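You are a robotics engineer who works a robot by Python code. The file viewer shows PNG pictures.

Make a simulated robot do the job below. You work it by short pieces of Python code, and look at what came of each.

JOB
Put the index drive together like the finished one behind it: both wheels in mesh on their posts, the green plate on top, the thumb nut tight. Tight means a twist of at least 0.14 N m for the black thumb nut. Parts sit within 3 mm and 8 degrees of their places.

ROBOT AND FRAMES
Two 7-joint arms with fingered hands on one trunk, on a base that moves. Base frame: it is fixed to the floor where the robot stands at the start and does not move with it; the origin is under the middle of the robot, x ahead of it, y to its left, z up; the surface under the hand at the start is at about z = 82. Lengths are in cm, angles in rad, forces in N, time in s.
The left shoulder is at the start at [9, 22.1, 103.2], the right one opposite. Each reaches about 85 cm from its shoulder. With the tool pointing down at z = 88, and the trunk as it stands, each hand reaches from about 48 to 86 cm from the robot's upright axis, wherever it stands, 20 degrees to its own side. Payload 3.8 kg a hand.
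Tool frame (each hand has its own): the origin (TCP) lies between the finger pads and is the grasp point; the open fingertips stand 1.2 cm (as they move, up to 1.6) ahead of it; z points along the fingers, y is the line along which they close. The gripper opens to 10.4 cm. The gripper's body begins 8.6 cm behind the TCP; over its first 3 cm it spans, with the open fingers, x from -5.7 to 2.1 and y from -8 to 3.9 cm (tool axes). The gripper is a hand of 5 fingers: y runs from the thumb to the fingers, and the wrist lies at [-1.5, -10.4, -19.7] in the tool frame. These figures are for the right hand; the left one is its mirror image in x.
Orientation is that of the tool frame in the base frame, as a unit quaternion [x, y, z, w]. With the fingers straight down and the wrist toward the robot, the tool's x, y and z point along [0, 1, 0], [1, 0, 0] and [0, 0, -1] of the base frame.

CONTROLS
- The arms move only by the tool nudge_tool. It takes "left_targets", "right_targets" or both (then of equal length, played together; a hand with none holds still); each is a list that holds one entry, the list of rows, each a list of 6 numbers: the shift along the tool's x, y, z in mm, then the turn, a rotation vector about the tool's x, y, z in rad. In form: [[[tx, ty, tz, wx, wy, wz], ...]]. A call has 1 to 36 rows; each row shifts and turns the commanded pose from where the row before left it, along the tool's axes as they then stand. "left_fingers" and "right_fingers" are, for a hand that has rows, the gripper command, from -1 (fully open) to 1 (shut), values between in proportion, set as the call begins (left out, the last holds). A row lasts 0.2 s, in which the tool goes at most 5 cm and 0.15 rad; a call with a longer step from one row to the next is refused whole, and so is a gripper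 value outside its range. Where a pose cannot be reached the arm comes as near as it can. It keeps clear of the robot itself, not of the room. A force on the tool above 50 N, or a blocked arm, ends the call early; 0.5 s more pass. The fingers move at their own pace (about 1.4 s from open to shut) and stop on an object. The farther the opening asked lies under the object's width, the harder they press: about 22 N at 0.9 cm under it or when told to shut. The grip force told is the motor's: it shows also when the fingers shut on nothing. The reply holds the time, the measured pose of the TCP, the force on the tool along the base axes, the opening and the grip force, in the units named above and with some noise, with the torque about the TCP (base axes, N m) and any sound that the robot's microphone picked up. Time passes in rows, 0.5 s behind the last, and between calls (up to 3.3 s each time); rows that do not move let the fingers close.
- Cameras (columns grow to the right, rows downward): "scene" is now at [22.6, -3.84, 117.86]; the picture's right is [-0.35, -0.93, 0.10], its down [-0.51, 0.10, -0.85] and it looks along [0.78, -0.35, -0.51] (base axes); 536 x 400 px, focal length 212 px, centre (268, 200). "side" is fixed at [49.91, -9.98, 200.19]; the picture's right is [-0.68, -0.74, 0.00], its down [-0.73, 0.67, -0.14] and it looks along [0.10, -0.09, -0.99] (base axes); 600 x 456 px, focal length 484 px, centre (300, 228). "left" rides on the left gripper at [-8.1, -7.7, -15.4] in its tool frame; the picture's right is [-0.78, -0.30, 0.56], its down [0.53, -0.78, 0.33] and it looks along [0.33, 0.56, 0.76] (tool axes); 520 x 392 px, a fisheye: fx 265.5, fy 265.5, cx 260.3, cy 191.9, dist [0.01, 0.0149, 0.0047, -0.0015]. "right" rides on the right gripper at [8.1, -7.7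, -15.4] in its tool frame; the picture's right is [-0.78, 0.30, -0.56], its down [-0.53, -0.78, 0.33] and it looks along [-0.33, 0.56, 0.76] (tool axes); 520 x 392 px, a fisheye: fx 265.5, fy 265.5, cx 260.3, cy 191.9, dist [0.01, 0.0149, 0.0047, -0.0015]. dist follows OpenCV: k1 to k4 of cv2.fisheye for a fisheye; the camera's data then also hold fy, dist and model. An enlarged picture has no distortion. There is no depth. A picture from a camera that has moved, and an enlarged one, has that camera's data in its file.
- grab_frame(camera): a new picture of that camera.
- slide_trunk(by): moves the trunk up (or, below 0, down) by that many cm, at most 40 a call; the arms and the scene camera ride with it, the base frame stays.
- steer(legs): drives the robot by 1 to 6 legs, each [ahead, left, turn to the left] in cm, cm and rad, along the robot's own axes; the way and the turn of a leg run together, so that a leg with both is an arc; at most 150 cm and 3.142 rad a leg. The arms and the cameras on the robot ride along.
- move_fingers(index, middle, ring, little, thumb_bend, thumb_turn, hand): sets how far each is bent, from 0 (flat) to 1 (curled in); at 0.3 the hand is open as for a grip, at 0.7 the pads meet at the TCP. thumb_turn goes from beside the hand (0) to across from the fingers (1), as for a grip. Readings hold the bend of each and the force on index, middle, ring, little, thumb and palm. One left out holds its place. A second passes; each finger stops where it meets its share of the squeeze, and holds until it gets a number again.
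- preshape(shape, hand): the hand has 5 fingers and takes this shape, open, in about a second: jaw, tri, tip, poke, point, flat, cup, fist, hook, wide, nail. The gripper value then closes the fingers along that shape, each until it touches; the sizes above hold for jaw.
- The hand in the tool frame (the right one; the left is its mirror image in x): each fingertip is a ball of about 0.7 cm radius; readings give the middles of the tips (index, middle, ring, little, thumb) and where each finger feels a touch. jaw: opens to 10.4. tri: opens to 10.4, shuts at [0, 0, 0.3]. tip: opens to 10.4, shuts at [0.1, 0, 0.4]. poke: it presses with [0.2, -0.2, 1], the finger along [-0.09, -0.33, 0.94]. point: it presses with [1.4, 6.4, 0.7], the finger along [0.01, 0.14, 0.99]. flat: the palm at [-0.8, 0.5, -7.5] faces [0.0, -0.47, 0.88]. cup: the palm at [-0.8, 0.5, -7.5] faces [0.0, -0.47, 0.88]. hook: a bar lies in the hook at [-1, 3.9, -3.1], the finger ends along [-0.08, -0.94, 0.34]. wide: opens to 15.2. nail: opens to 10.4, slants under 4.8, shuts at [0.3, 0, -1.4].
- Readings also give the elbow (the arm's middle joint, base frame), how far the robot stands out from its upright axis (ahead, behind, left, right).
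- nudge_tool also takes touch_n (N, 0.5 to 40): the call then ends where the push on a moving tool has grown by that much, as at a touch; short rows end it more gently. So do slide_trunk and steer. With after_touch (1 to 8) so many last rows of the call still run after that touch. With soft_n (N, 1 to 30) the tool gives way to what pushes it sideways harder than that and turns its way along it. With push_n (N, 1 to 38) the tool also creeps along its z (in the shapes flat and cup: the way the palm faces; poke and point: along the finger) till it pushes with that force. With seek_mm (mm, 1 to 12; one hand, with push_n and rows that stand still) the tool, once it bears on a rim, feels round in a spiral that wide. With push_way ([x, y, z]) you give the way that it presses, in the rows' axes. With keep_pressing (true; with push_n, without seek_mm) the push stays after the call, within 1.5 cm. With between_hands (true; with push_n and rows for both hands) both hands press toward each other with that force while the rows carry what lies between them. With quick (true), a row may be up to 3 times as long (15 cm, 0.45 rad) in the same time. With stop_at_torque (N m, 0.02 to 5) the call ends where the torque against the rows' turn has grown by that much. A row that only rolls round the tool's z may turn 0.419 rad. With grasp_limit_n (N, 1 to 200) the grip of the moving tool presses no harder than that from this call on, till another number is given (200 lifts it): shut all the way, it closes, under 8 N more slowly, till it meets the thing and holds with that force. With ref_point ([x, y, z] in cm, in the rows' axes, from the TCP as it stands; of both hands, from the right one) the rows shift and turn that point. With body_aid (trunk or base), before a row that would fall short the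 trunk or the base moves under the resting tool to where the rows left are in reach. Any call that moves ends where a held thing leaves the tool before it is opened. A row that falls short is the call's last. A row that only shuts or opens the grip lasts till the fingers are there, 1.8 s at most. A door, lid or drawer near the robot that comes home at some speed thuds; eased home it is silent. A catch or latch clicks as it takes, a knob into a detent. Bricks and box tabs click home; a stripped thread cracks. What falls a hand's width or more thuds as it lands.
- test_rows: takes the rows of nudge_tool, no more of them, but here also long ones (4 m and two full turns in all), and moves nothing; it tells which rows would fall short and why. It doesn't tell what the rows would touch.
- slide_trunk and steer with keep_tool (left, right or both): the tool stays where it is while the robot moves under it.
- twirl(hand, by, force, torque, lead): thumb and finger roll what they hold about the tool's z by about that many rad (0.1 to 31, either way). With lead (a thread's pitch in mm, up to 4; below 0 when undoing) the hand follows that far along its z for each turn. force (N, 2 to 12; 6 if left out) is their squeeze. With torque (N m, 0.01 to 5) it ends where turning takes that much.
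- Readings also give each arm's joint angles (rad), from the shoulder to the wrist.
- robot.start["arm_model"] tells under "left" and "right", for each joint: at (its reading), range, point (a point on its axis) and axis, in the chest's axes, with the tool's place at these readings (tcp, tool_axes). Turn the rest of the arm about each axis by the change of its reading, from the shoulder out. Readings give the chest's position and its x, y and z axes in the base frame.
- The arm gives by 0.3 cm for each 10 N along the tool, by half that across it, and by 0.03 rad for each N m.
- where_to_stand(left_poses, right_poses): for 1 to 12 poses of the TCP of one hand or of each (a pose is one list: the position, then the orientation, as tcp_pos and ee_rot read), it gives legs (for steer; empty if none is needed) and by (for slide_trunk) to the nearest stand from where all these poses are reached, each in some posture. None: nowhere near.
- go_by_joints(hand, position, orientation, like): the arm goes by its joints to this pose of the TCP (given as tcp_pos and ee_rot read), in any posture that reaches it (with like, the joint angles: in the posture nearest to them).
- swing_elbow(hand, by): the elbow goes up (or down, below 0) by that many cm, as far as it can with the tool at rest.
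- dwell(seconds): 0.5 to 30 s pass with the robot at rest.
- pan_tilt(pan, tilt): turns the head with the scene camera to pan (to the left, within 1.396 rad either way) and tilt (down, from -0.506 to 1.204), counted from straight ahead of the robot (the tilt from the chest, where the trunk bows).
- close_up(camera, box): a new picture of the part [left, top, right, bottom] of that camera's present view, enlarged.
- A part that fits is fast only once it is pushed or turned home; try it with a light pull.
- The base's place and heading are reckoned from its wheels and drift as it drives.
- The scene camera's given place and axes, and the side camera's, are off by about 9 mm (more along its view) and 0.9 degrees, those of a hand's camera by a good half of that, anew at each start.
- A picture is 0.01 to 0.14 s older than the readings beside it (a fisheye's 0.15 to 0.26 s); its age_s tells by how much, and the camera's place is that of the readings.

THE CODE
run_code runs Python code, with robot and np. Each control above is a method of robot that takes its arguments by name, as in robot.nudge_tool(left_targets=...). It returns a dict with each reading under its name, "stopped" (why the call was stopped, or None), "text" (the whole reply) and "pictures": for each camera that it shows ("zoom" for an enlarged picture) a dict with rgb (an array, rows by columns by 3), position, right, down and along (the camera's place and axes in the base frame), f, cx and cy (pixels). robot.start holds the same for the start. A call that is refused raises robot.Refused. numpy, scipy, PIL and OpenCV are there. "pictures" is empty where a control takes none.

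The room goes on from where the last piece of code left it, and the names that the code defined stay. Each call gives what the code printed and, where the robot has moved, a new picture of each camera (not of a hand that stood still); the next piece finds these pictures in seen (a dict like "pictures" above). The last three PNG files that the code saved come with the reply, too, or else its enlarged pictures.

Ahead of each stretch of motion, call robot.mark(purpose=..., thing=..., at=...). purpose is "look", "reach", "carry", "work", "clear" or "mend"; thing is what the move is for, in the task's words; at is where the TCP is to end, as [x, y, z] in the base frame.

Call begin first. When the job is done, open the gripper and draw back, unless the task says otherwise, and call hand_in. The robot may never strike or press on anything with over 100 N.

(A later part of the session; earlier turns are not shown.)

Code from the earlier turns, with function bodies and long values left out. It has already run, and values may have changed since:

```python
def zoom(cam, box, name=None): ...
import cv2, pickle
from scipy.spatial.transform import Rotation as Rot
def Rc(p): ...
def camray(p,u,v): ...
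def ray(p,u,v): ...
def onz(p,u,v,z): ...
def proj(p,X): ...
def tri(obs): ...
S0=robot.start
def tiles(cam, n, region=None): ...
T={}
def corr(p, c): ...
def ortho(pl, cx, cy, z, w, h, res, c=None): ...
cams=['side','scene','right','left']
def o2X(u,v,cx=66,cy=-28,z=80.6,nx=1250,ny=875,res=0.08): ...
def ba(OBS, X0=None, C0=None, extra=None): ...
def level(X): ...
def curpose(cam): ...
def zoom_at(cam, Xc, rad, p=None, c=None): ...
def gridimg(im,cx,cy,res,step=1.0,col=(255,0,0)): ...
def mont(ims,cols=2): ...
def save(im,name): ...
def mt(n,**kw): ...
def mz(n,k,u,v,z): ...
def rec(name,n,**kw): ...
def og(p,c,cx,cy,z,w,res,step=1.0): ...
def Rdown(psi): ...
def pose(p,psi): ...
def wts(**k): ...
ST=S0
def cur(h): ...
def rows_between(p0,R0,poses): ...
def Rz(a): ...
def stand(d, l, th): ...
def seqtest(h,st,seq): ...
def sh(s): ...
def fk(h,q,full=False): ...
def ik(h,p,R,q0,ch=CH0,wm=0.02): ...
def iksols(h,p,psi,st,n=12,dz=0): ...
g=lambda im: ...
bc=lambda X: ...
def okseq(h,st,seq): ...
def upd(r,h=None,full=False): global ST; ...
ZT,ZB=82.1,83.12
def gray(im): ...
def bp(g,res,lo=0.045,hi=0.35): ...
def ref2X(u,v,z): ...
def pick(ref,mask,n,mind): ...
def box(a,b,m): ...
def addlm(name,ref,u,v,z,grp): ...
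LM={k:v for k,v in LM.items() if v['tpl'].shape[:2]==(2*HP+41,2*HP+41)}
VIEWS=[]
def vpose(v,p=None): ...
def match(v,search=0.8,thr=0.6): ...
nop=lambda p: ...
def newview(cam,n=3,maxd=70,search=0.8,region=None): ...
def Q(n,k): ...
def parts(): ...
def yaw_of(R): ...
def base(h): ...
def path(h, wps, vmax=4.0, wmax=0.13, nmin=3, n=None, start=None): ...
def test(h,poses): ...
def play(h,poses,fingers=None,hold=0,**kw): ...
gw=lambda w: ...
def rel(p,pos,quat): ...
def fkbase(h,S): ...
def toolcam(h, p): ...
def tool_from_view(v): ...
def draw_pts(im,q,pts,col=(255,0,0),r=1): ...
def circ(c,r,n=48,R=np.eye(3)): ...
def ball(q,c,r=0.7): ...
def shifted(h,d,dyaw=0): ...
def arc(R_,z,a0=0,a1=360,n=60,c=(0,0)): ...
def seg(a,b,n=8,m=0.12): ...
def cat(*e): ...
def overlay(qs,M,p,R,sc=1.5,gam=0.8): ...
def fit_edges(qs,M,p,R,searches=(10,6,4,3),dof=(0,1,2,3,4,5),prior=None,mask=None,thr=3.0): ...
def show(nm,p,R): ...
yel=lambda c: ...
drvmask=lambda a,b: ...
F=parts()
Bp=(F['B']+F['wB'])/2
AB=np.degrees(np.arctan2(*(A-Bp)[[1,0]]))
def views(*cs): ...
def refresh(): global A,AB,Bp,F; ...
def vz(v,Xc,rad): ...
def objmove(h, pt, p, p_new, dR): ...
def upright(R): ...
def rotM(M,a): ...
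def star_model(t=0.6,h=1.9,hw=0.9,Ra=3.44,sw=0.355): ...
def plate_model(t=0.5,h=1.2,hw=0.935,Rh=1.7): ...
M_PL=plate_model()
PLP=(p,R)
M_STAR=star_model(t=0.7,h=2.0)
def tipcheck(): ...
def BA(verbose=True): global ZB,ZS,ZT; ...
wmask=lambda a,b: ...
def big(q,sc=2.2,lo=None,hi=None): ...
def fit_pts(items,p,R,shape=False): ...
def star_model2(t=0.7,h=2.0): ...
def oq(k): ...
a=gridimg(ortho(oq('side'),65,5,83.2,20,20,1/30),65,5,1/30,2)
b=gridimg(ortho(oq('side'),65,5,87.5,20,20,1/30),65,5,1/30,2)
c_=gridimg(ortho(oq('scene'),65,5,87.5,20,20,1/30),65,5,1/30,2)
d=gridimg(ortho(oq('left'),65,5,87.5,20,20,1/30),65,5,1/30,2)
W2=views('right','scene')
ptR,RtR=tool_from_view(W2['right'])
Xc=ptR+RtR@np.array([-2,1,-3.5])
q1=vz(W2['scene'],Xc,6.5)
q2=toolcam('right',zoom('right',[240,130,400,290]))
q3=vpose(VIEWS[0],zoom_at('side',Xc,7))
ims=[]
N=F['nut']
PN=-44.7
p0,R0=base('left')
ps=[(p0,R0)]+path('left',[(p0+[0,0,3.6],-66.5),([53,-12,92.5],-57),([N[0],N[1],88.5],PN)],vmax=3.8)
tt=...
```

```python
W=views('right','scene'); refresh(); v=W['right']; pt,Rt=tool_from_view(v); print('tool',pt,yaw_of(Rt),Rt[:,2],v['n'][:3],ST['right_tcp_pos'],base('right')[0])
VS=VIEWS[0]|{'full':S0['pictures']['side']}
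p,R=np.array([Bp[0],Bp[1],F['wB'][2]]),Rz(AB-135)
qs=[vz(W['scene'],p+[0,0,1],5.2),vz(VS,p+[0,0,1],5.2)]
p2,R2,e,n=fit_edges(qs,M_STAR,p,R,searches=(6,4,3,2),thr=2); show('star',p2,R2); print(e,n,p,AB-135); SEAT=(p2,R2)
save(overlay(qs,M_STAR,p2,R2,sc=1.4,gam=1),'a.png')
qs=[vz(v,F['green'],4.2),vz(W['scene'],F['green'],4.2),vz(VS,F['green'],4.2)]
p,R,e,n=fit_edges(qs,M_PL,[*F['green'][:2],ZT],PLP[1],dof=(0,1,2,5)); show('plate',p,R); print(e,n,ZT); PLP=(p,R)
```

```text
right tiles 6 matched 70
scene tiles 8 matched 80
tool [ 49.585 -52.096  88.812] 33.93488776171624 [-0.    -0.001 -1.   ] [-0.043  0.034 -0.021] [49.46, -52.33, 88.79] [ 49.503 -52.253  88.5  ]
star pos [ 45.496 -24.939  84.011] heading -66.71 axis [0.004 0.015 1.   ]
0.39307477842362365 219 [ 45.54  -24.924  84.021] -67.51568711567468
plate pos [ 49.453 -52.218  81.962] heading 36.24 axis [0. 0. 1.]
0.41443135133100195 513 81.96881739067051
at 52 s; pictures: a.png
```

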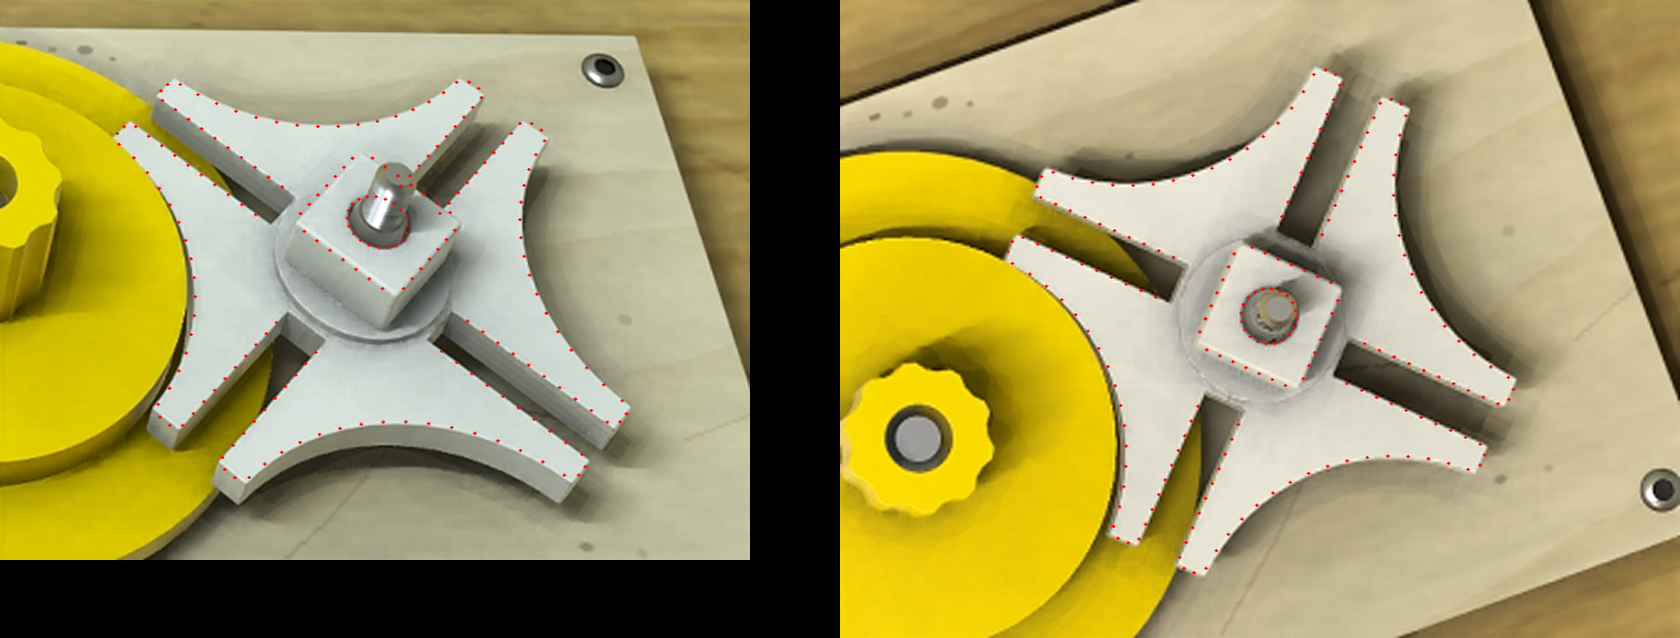

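```python
robot.mark(purpose='reach',thing='green plate',at=[float(p[0]),float(p[1]),float(ZT+1.7)])
ps=[shifted('right',np.array([p[0],p[1],ZT+z])-pt-0.02*Rt[:,0]+0.08*Rt[:,1]) for z in (6.0,4.8,3.6,2.8,2.3)]
r=play('right',ps,fingers=gw(4.3))
ps=[shifted('right',[0,0,-dz]) for dz in (0.2,0.4,0.52,0.62,0.7,0.78,0.85)]
r=play('right',ps,touch_n=2.0)
```

```text
t 53.8 stopped: None
  right: pos [ 49.47 -52.38  84.18] yaw 33.95 z [-0.001 -0.002 -1.   ] F [0.5, 0.2, 0.4] M [-0.02, 0.02, -0.01]
     open 4.46 grip 0.1 ff [0.1, 0.0, 0.0, 0.1, 0.0, 0.0] bend [0.53, 0.93, 0.95, 0.96, 0.52, 1.0]
     tips [[-0.05, 2.65, 0.44], [-0.78, -0.33, -4.79], [-2.57, -0.69, -5.45], [-3.64, -0.86, -6.2], [-0.08, -2.95, 0.37]]
     q [-0.7, 1.798, 0.908, 1.688, 2.152, -0.997, -0.843] elbow [9.21, -53.36, 107.15] chest [17.03, -2.65, 104.46]
     cmd [ 49.448 -52.348  83.957] err [ 0.022 -0.032  0.223]
t 55.5 stopped: stopped in row 6 (right hand): the force on the tool changed by as much as was asked; the commanded pose now lies on the row's line, as far along as the tool got
  right: pos [ 49.49 -52.33  83.7 ] yaw 33.95 z [ 0.  0. -1.] F [-0.7, 0.2, 2.2] M [0.07, -0.02, -0.02]
     open 4.18 grip 0.0 ff [2.5, 0.1, 0.0, 0.0, 0.1, 0.0] bend [0.53, 0.93, 0.95, 0.96, 0.52, 1.0]
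     tips [[-0.05, 2.65, 0.44], [-0.78, -0.33, -4.79], [-2.57, -0.69, -5.45], [-3.64, -0.86, -6.2], [-0.08, -2.95, 0.37]]
     q [-0.705, 1.794, 0.904, 1.691, 2.154, -0.986, -0.85] elbow [9.46, -53.12, 106.71] chest [17.01, -2.63, 104.46]
at 55 s; pictures: scene, right, side
```

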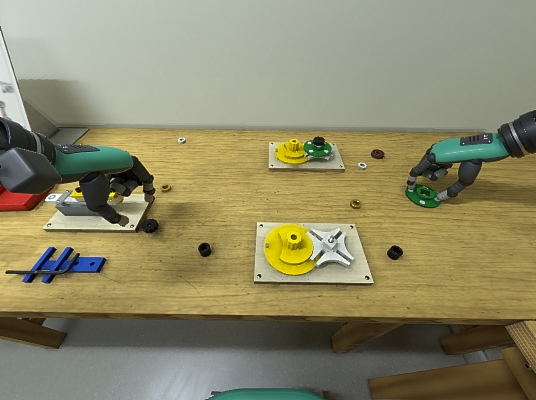

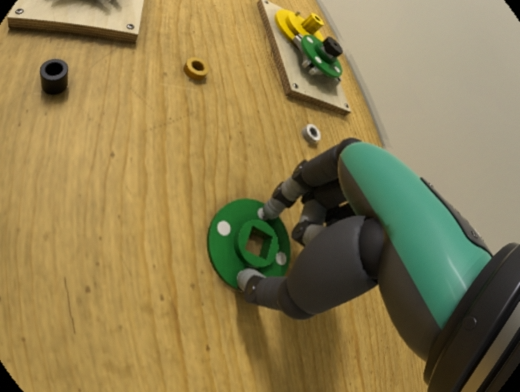

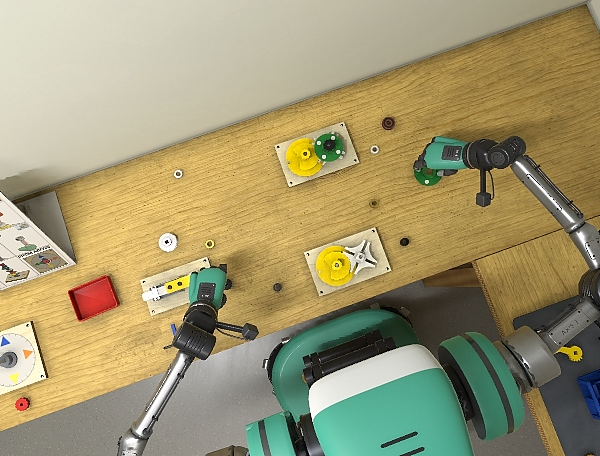

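```python
W=views('right','scene'); refresh(); v=W['right']; pt,Rt=tool_from_view(v); print('tool',pt,yaw_of(Rt),Rt[:,2],v['n'][:3])
qs=[vz(v,PLP[0]+[0,0,1],4.6),vz(W['scene'],PLP[0]+[0,0,1],4.6)]
ims=[]
for q in qs:
    im=cv2.resize(np.uint8(255*(q['rgb']/255)**0.7),None,fx=1.5,fy=1.5,interpolation=cv2.INTER_CUBIC); qq=dict(q,f=q['f']*1.5,cx=q['cx']*1.5,cy=q['cy']*1.5)
    for t_ in np.array(ST['right_fingertips'])[[0,4]]: draw_pts(im,qq,ball(qq,pt+Rt@t_))
    draw_pts(im,qq,M_PL[0]@PLP[1].T+PLP[0],(0,0,255))
    ims.append(im)
save(mont(ims),'a.png'); print(Rt.T@(PLP[0]-pt))
```

```text
right tiles 5 matched 53
scene tiles 8 matched 80
tool [ 49.57  -52.193  83.827] 33.93939074100795 [ 0.002 -0.    -1.   ] [ 0.033 -0.139  0.003]
[ 0.047 -0.115  1.864]
at 55 s; pictures: a.png
```

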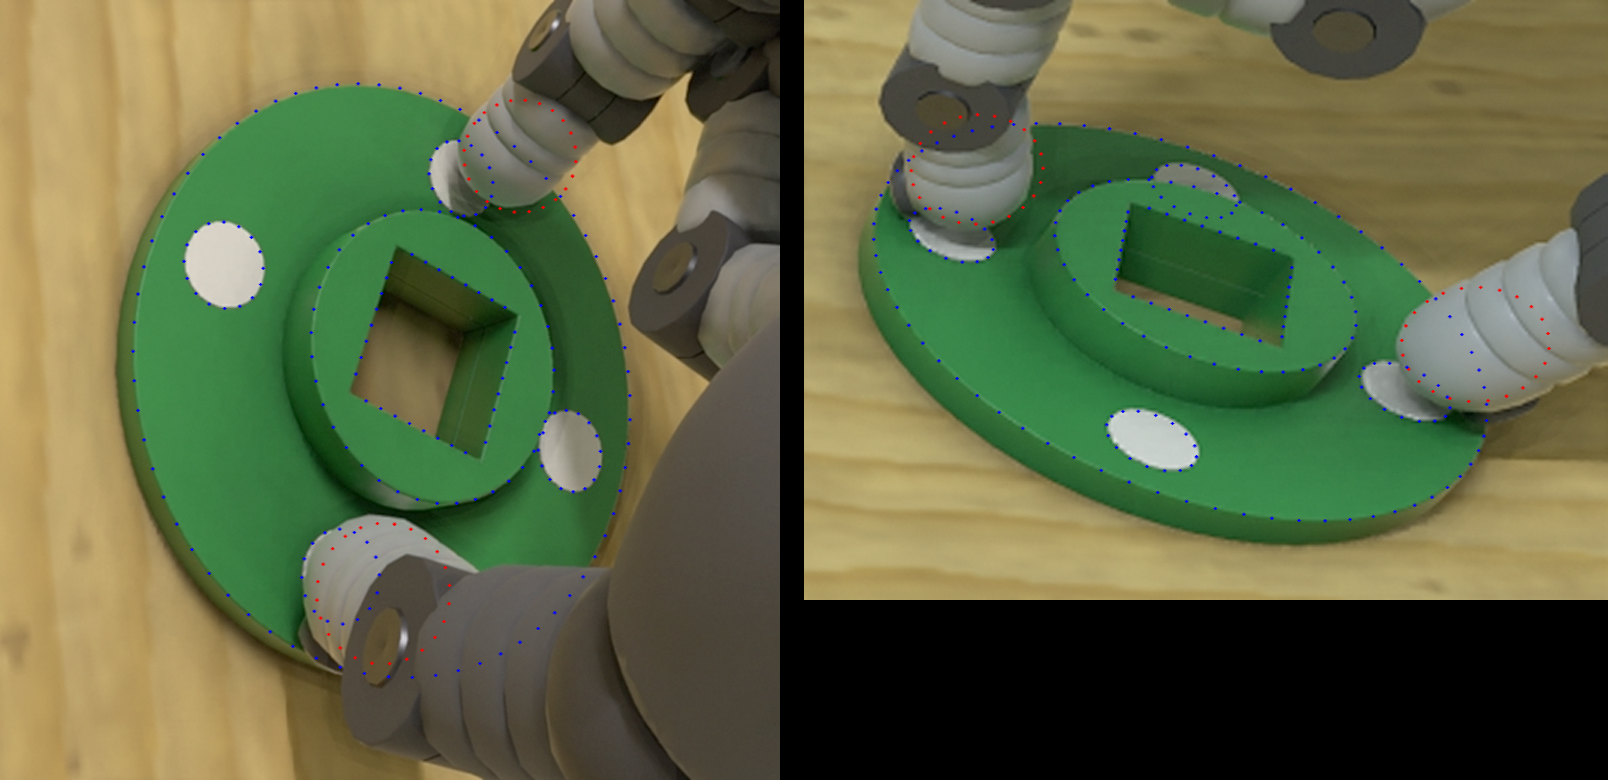

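```python
VIEWS[:]=[x for x in VIEWS if x is not W['right']]
r=play('right',[],fingers=1.0,hold=1,grasp_limit_n=5,push_n=3)
print([l for l in r['text'].split('\n') if 'right' in l and ('touch' in l or 'feel' in l)])
qs=[zoom_at('right',PLP[0]+[0,0,1],4.6),zoom_at('scene',PLP[0]+[0,0,1],4.6)]
save(cv2.resize(mont([np.uint8(255*(q['rgb']/255)**0.7) for q in qs]),None,fx=1.5,fy=1.5),'a.png')
```

```text
t 56.4 stopped: None
  right: pos [ 49.52 -52.32  83.72] yaw 33.95 z [ 0.001 -0.003 -1.   ] F [0.3, 1.0, 2.4] M [0.03, -0.04, -0.03]
     open 2.84 grip 5.4 ff [3.8, 0.0, 0.0, 0.1, 2.0, 0.0] bend [0.59, 0.93, 0.95, 0.96, 0.57, 1.0]
     tips [[-0.01, 1.96, 0.42], [-0.78, -0.33, -4.79], [-2.57, -0.69, -5.45], [-3.64, -0.86, -6.2], [-0.01, -2.52, 0.32]]
     q [-0.705, 1.794, 0.904, 1.691, 2.154, -0.984, -0.85] elbow [9.46, -53.12, 106.71] chest [17.03, -2.62, 104.46]
['right_touch: [[0.21, 1.93, 0.98], -, -, -, [-0.01, -1.89, 0.51]]']
at 56 s; pictures: scene, right, side, a.png
```

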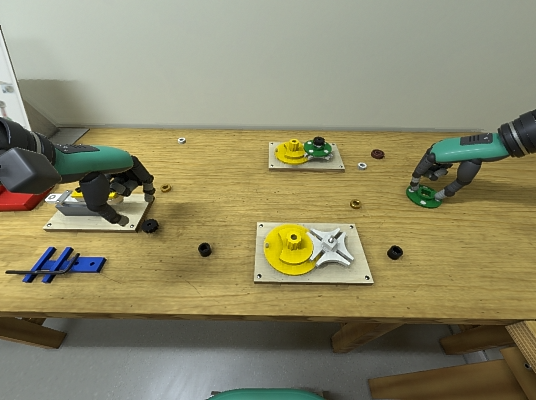

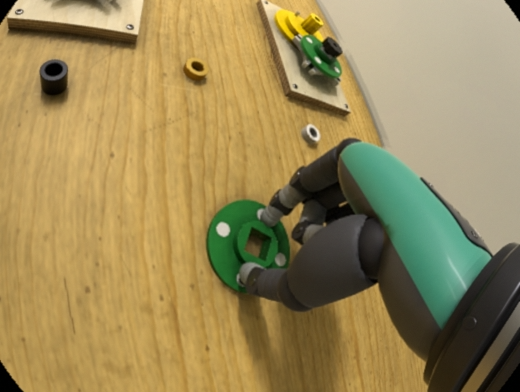

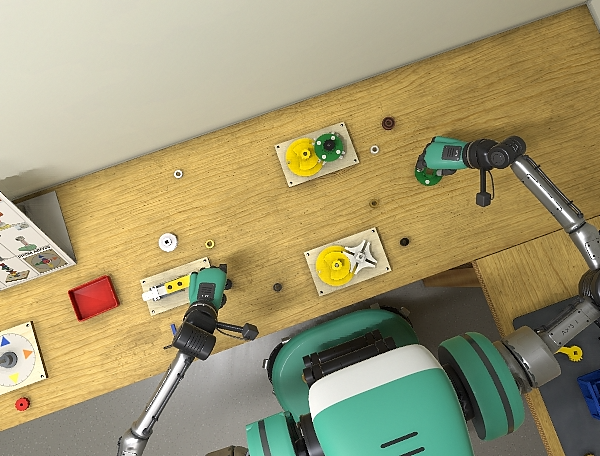

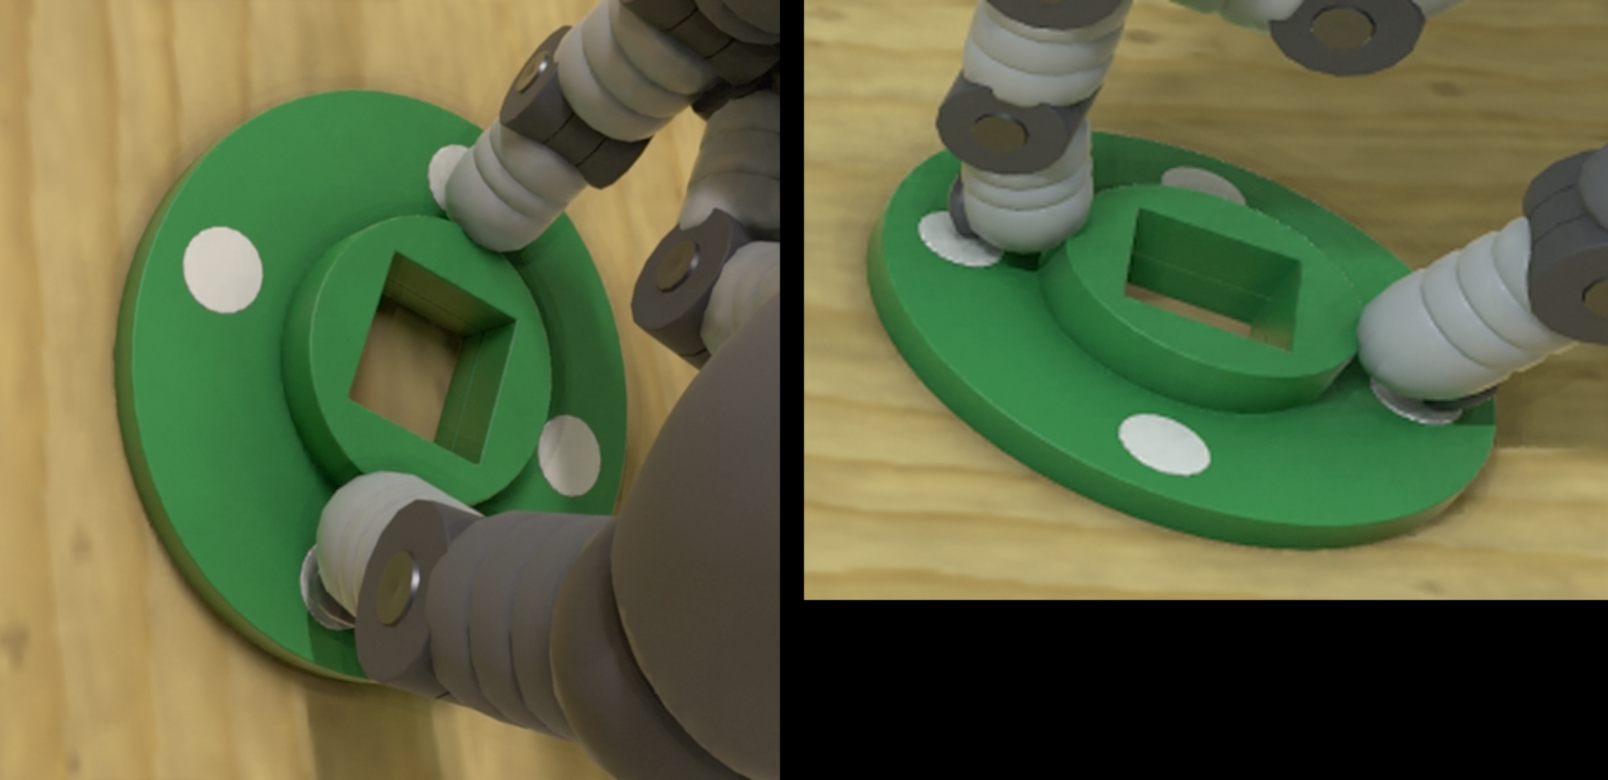

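```python
robot.mark(purpose='carry',thing='green plate',at=[float(Bp[0]),float(Bp[1]),86.5])
ps=[shifted('right',[0,0,dz]) for dz in (0,0,0.2,0.6,1.1,1.5)]
r=play('right',ps,hold=1)
print([l for l in r['text'].split('\n') if 'right' in l and ('touch' in l or 'feel' in l)])
W=views('right','scene'); refresh(); v=W['right']; pt,Rt=tool_from_view(v); print('tool',pt,yaw_of(Rt),Rt[:,2],v['n'][:3])
qs=[vz(v,PLP[0]+[0,0,2],4.6),vz(W['scene'],PLP[0]+[0,0,2],4.6)]
grn=lambda c:(c[:,1]>1.25*c[:,0])&(c[:,1]>1.2*c[:,2])
plmask=lambda a,b:grn(a)|grn(b)
p,R,e,n=fit_edges(qs,M_PL,pt-[0,0,1.8]-0.2*Rt[:,1],PLP[1],searches=(20,14,8,4,3),mask=plmask); show('plate',p,R); print(e,n,Rt.T@(p-pt))
save(overlay(qs,M_PL,p,R,sc=1.5),'a.png')
```

```text
t 58.5 stopped: stopped in row 7 (right hand): the held thing left the tool; the commanded pose is now the measured one
  right: pos [ 49.42 -52.29  85.18] yaw 33.95 z [-0.001 -0.002 -1.   ] F [-0.6, 0.0, 0.4] M [0.02, -0.01, -0.02]
     open 1.51 grip 0.0 ff [0.1, 0.1, 0.1, 0.2, 0.0, 0.1] bend [0.65, 0.93, 0.95, 0.96, 0.63, 1.0]
     tips [[0.08, 1.29, 0.37], [-0.89, -0.35, -4.76], [-2.57, -0.69, -5.45], [-3.7, -0.8, -6.21], [0.04, -1.67, 0.25]]
     q [-0.675, 1.796, 0.911, 1.689, 2.152, -1.019, -0.831] elbow [9.44, -53.43, 106.91] chest [17.03, -2.65, 104.46]
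[]
right tiles 5 matched 57
scene tiles 8 matched 80
tool [ 49.591 -52.218  85.291] 33.94359399101923 [-0.    -0.002 -1.   ] [ 0.001 -0.117  0.035]
plate pos [ 49.387 -52.442  83.332] heading 35.74 axis [ 0.086 -0.037  0.996]
0.46586270757931647 28 [-0.07  -0.292  1.96 ]
at 59 s; pictures: scene, right, side, a.png
```

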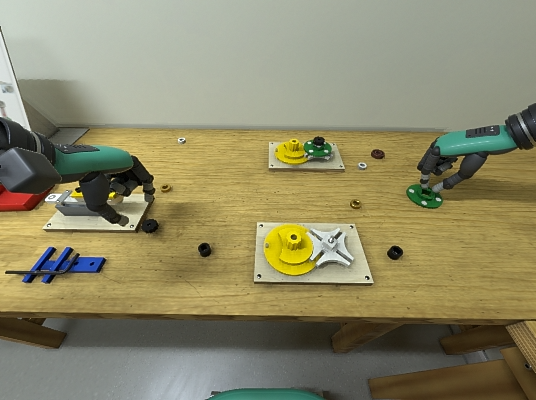

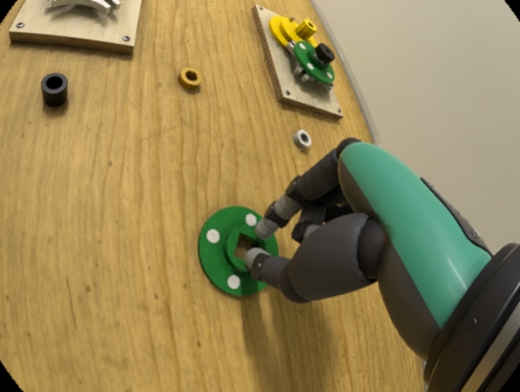

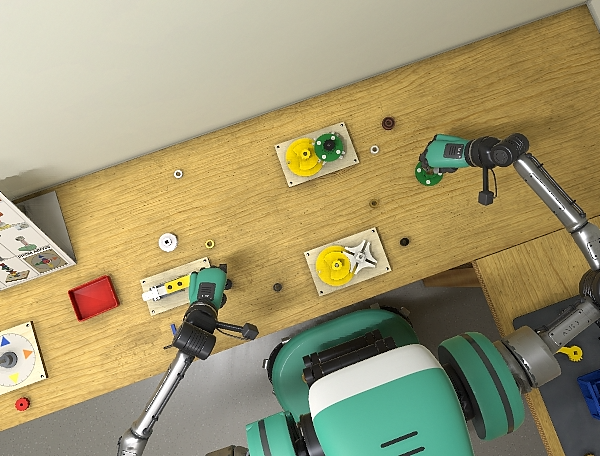

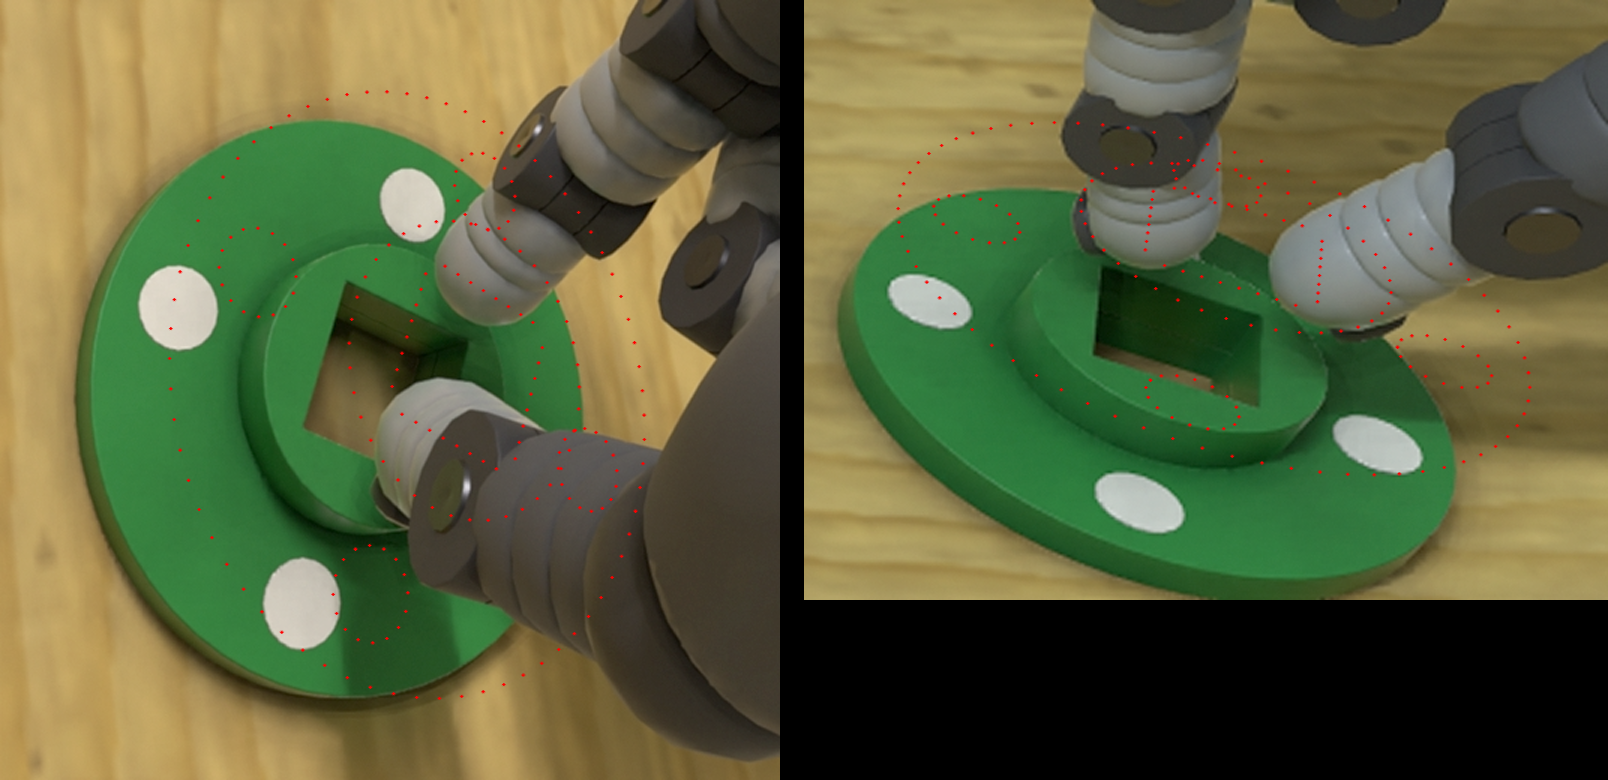

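```python
robot.mark(purpose='mend',thing='green plate',at=[float(PLP[0][0]),float(PLP[0][1]),82.4])
r=robot.preshape(shape='nail',hand='right'); upd(r,'right')
r=play('right',[],fingers=gw(4.4),hold=1)
W=views('right','scene'); refresh(); v=W['right']; pt,Rt=tool_from_view(v); print('tool',pt,yaw_of(Rt),Rt[:,2],v['n'][:3])
qs=[vz(v,PLP[0]+[0,0,2.5],5.2),vz(W['scene'],PLP[0]+[0,0,2.5],5.2)]
p,R,e,n=fit_edges(qs,M_PL,[*PLP[0][:2],ZT],PLP[1],searches=(14,8,4,3),dof=(0,1,2,5),mask=plmask); show('plate',p,R); print(e,n,Rt.T@(p-pt)); PLP=(p,R)
def handpic(qs,h,pt,Rt,M=None,P=None,sc=1.5):
    ims=[]
    for q in qs:
        im=cv2.resize(np.uint8(255*(q['rgb']/255)**0.7),None,fx=sc,fy=sc,interpolation=cv2.INTER_CUBIC); qq=dict(q,f=q['f']*sc,cx=q['cx']*sc,cy=q['cy']*sc)
        for t_ in np.array(ST[h+'_fingertips'])[[0,4]]: draw_pts(im,qq,ball(qq,pt+Rt@t_))
        if M is not None: draw_pts(im,qq,M[0]@P[1].T+P[0],(0,0,255))
        ims.append(im)
    save(mont(ims),'a.png')
handpic(qs,'right',pt,Rt,M_PL,PLP)
```

```text
t 59.8 stopped: None
  right: pos [ 49.42 -52.29  85.17] yaw 33.95 z [-0.001 -0.002 -1.   ] F [-0.9, -0.2, -0.4] M [0.02, 0.0, 0.0]
     open 9.38 grip 0.2 ff [0.1, 0.1, 0.0, 0.1, 0.0, 0.0] bend [0.33, 0.93, 0.95, 0.96, 0.34, 0.98]
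     tips [[-0.03, 5.54, 0.27], [-0.88, -0.34, -4.69], [-2.57, -0.69, -5.45], [-3.7, -0.8, -6.21], [-0.05, -5.64, 0.21]]
     q [-0.675, 1.796, 0.911, 1.689, 2.152, -1.019, -0.831] elbow [9.44, -53.43, 106.91] chest [17.03, -2.65, 104.46]
t 61.3 stopped: None
  right: pos [ 49.42 -52.29  85.16] yaw 33.95 z [-0.001 -0.002 -1.   ] F [0.7, -0.3, -0.3] M [-0.03, 0.01, 0.0]
     open 4.36 grip 0.0 ff [0.1, 0.1, 0.0, 0.0, 0.0, 0.0] bend [0.62, 0.93, 0.95, 0.96, 0.4, 1.0]
     tips [[0.08, 2.93, -1.22], [-0.71, -0.36, -4.7], [-2.57, -0.69, -5.45], [-3.56, -0.81, -6.13], [0.08, -2.96, -1.43]]
     q [-0.675, 1.796, 0.911, 1.689, 2.152, -1.019, -0.831] elbow [9.44, -53.43, 106.91] chest [17.03, -2.65, 104.46]
right tiles 5 matched 57
scene tiles 8 matched 80
tool [ 49.585 -52.225  85.278] 33.94720077798923 [-0.001 -0.001 -1.   ] [ 0.005 -0.107  0.033]
plate pos [ 49.291 -52.359  81.942] heading 38.85 axis [0. 0. 1.]
0.4550160762925668 352 [ 0.056 -0.315  3.336]
at 61 s; pictures: scene, right, side, a.png
```

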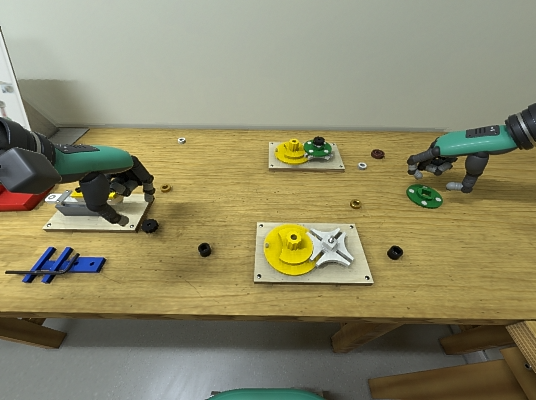

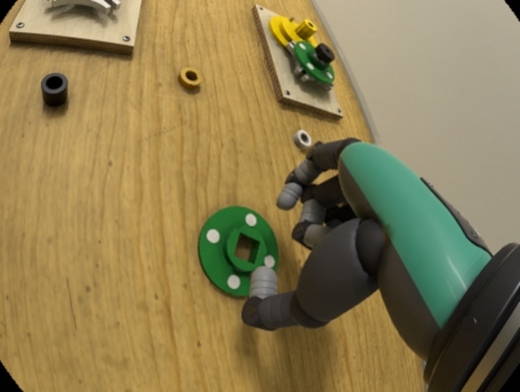

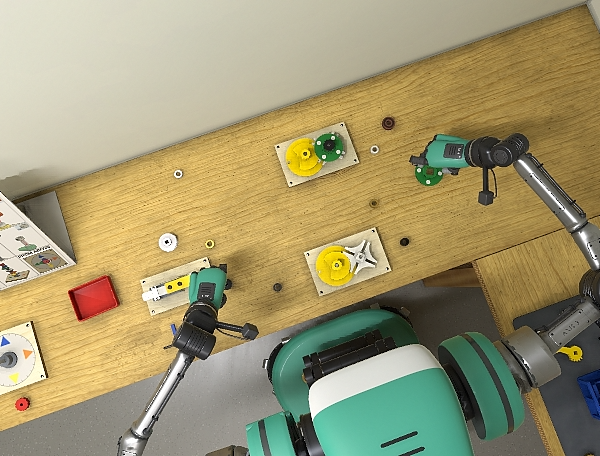

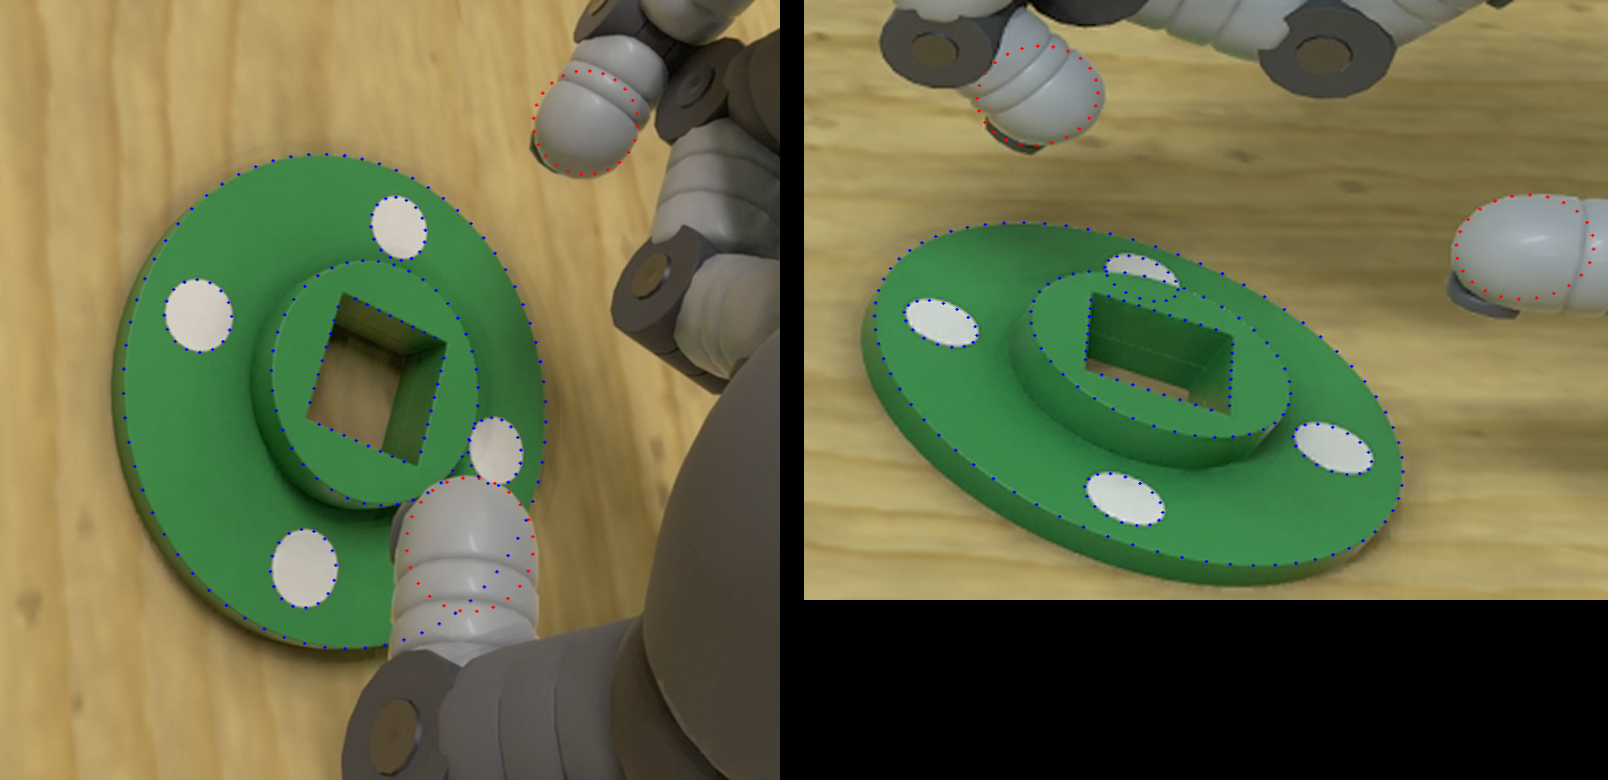

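```python
d=Rt@np.array([-0.024,-0.30,0])
pc,Rc_=base('right'); Rn=Rc_@Rot.from_rotvec([np.radians(-1.0),0,0]).as_matrix(); print('thumb z change',(Rn@[0,-3,0]-Rc_@[0,-3,0])[2])
ps=[(pc+d*f_+[0,0,-dz],Rn) for f_,dz in ((0.6,0.7),(1,1.6),(1,2.4),(1,2.85))]
r=play('right',ps)
r=play('right',[],hold=5,push_n=3)
touch=lambda r:print([l for l in r['text'].split('\n') if '_touch' in l])
touch(r)
qs=[zoom_at('right',PLP[0]+[0,0,1],4.6),zoom_at('scene',PLP[0]+[0,0,1],4.6)]
save(cv2.resize(mont([np.uint8(255*(q['rgb']/255)**0.7) for q in qs]),None,fx=1.5,fy=1.5),'a.png')
```

```text
thumb z change -0.05235792109442163
t 62.7 stopped: None
  right: pos [ 49.28 -52.53  82.38] yaw 33.89 z [ 0.011  0.012 -1.   ] F [0.9, 0.3, 0.1] M [0.01, 0.0, -0.01]
     open 4.4 grip 0.1 ff [0.0, 0.1, 0.0, 0.0, 0.1, 0.1] bend [0.63, 0.93, 0.95, 0.96, 0.4, 1.0]
     tips [[0.08, 2.85, -1.3], [-0.97, -0.28, -4.68], [-2.57, -0.69, -5.45], [-3.56, -0.81, -6.13], [0.11, -3.0, -1.51]]
     q [-0.724, 1.785, 0.883, 1.686, 2.176, -0.951, -0.892] elbow [9.27, -53.47, 106.21] chest [17.03, -2.65, 104.46]
     cmd [ 49.185 -52.477  82.31 ] err [ 0.095 -0.053  0.07 ]
t 64.1 stopped: None
  right: pos [ 49.26 -52.47  81.89] yaw 33.89 z [ 0.012  0.01  -1.   ] F [0.4, -1.0, 1.9] M [-0.05, 0.03, 0.0]
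     open 4.37 grip 0.1 ff [0.1, 0.0, 0.0, 0.0, 2.1, 0.1] bend [0.63, 0.93, 0.95, 0.96, 0.4, 1.0]
     tips [[0.08, 2.85, -1.3], [-0.97, -0.28, -4.68], [-2.57, -0.69, -5.45], [-3.56, -0.81, -6.13], [0.11, -3.0, -1.51]]
     q [-0.733, 1.789, 0.878, 1.686, 2.178, -0.939, -0.899] elbow [9.28, -53.57, 106.22] chest [17.01, -2.62, 104.47]
['right_touch: [-, -, -, -, [-0.3, -2.48, -0.67]]']
at 64 s; pictures: scene, right, side, a.png
```

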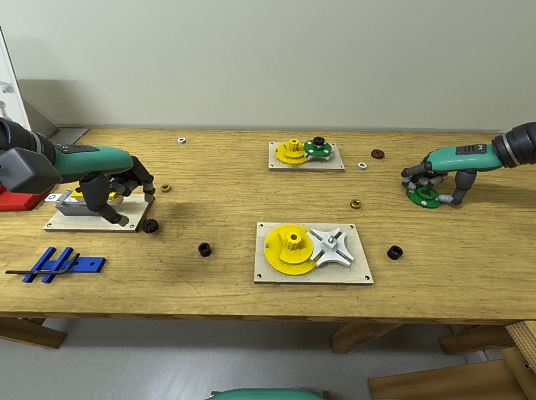

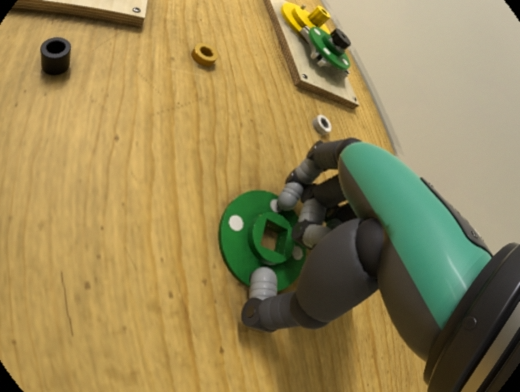

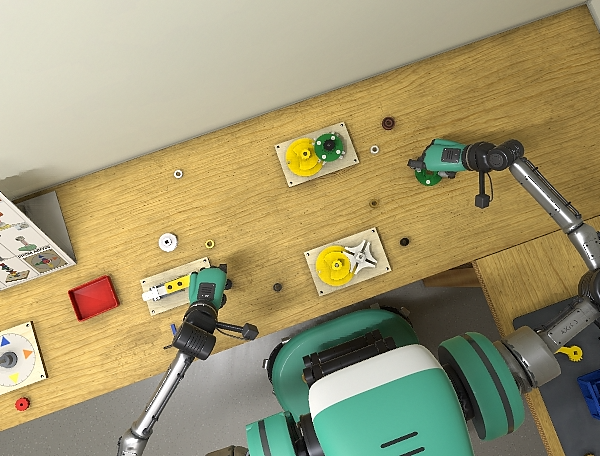

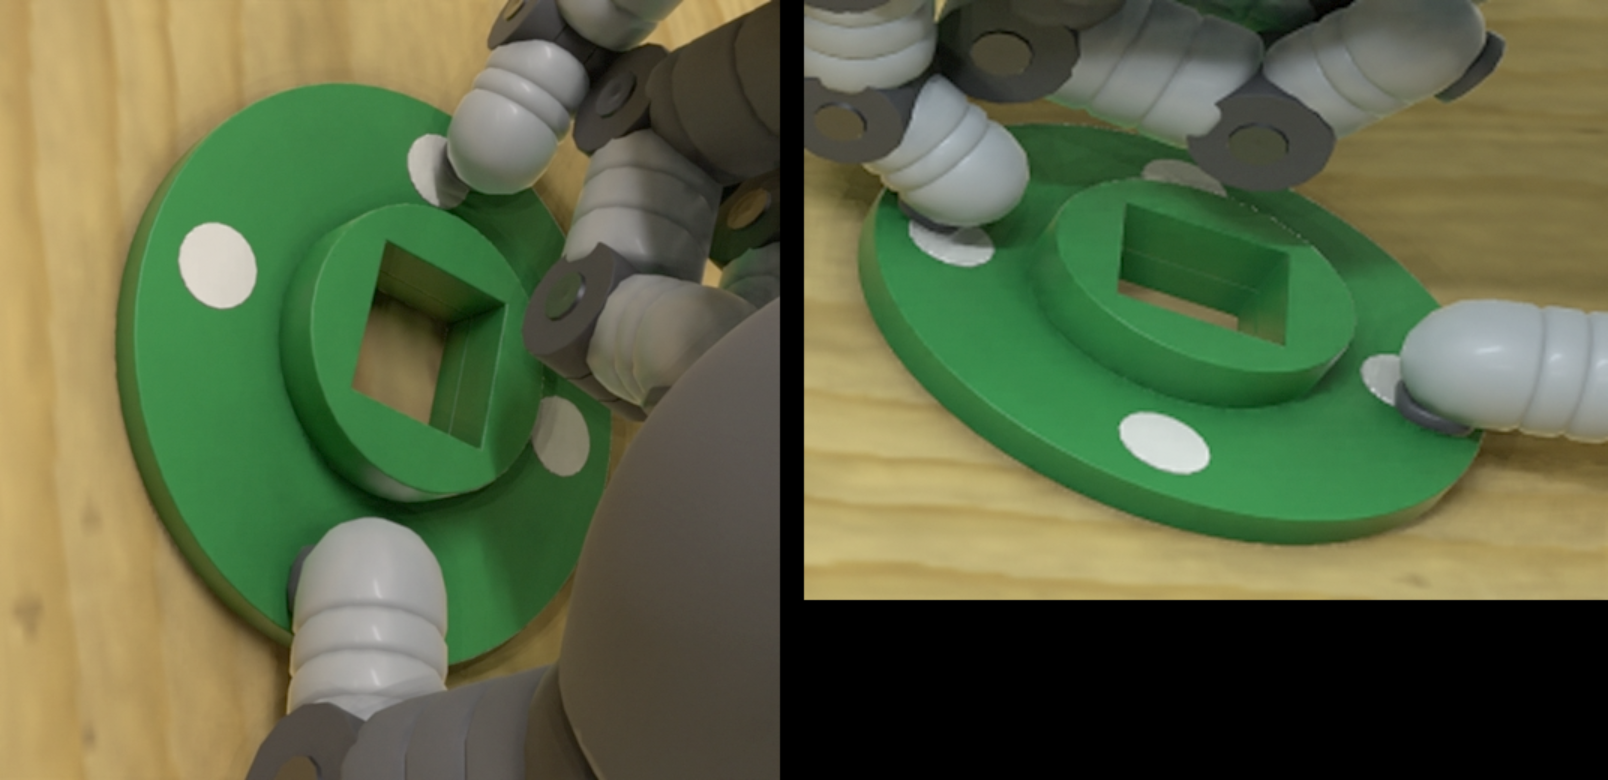

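```python
r=robot.nudge_tool(right_targets=[[[0,0,0,np.radians(1.0),0,0]]+[[0.]*6]*3],push_n=4); upd(r,'right'); touch(r)
r=play('right',[],fingers=1.0,hold=3,grasp_limit_n=5,push_n=3); touch(r)
qs=[zoom_at('right',PLP[0]+[0,0,1],4.6),zoom_at('scene',PLP[0]+[0,0,1],4.6)]
save(cv2.resize(mont([np.uint8(255*(q['rgb']/255)**0.7) for q in qs]),None,fx=1.5,fy=1.5),'a.png')
```

```text
t 65.2 stopped: None
  right: pos [ 49.44 -52.54  81.8 ] yaw 33.95 z [-0.    -0.004 -1.   ] F [-0.9, 0.2, 4.7] M [0.04, -0.05, 0.02]
     open 4.39 grip 0.2 ff [3.1, 0.0, 0.1, 0.0, 2.1, 0.0] bend [0.63, 0.93, 0.95, 0.96, 0.4, 1.0]
     tips [[0.08, 2.85, -1.3], [-0.97, -0.28, -4.68], [-2.57, -0.69, -5.45], [-3.56, -0.81, -6.13], [0.21, -2.94, -1.52]]
     q [-0.73, 1.799, 0.874, 1.684, 2.162, -0.942, -0.883] elbow [9.54, -53.65, 106.5] chest [16.99, -2.6, 104.47]
['right_touch: [[0.44, 2.48, -0.71], -, -, -, [-0.18, -2.41, -0.75]]']
t 66.3 stopped: None
  right: pos [ 49.31 -52.53  81.8 ] yaw 33.95 z [-0.002 -0.004 -1.   ] F [-0.1, -0.5, 3.0] M [0.04, -0.01, 0.01]
     open 3.1 grip 5.7 ff [4.3, 0.1, 0.1, 0.1, 3.7, 0.0] bend [0.71, 0.94, 0.96, 0.97, 0.5, 1.0]
     tips [[0.19, 2.01, -1.44], [-0.94, -0.37, -4.94], [-2.49, -0.7, -5.72], [-3.64, -0.79, -6.38], [0.12, -2.5, -1.59]]
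     q [-0.728, 1.796, 0.873, 1.688, 2.159, -0.944, -0.88] elbow [9.54, -53.65, 106.5] chest [17.03, -2.63, 104.46]
['right_touch: [[0.37, 1.56, -1.2], -, -, -, [0.06, -1.93, -1.35]]']
at 66 s; pictures: scene, right, side, a.png
```

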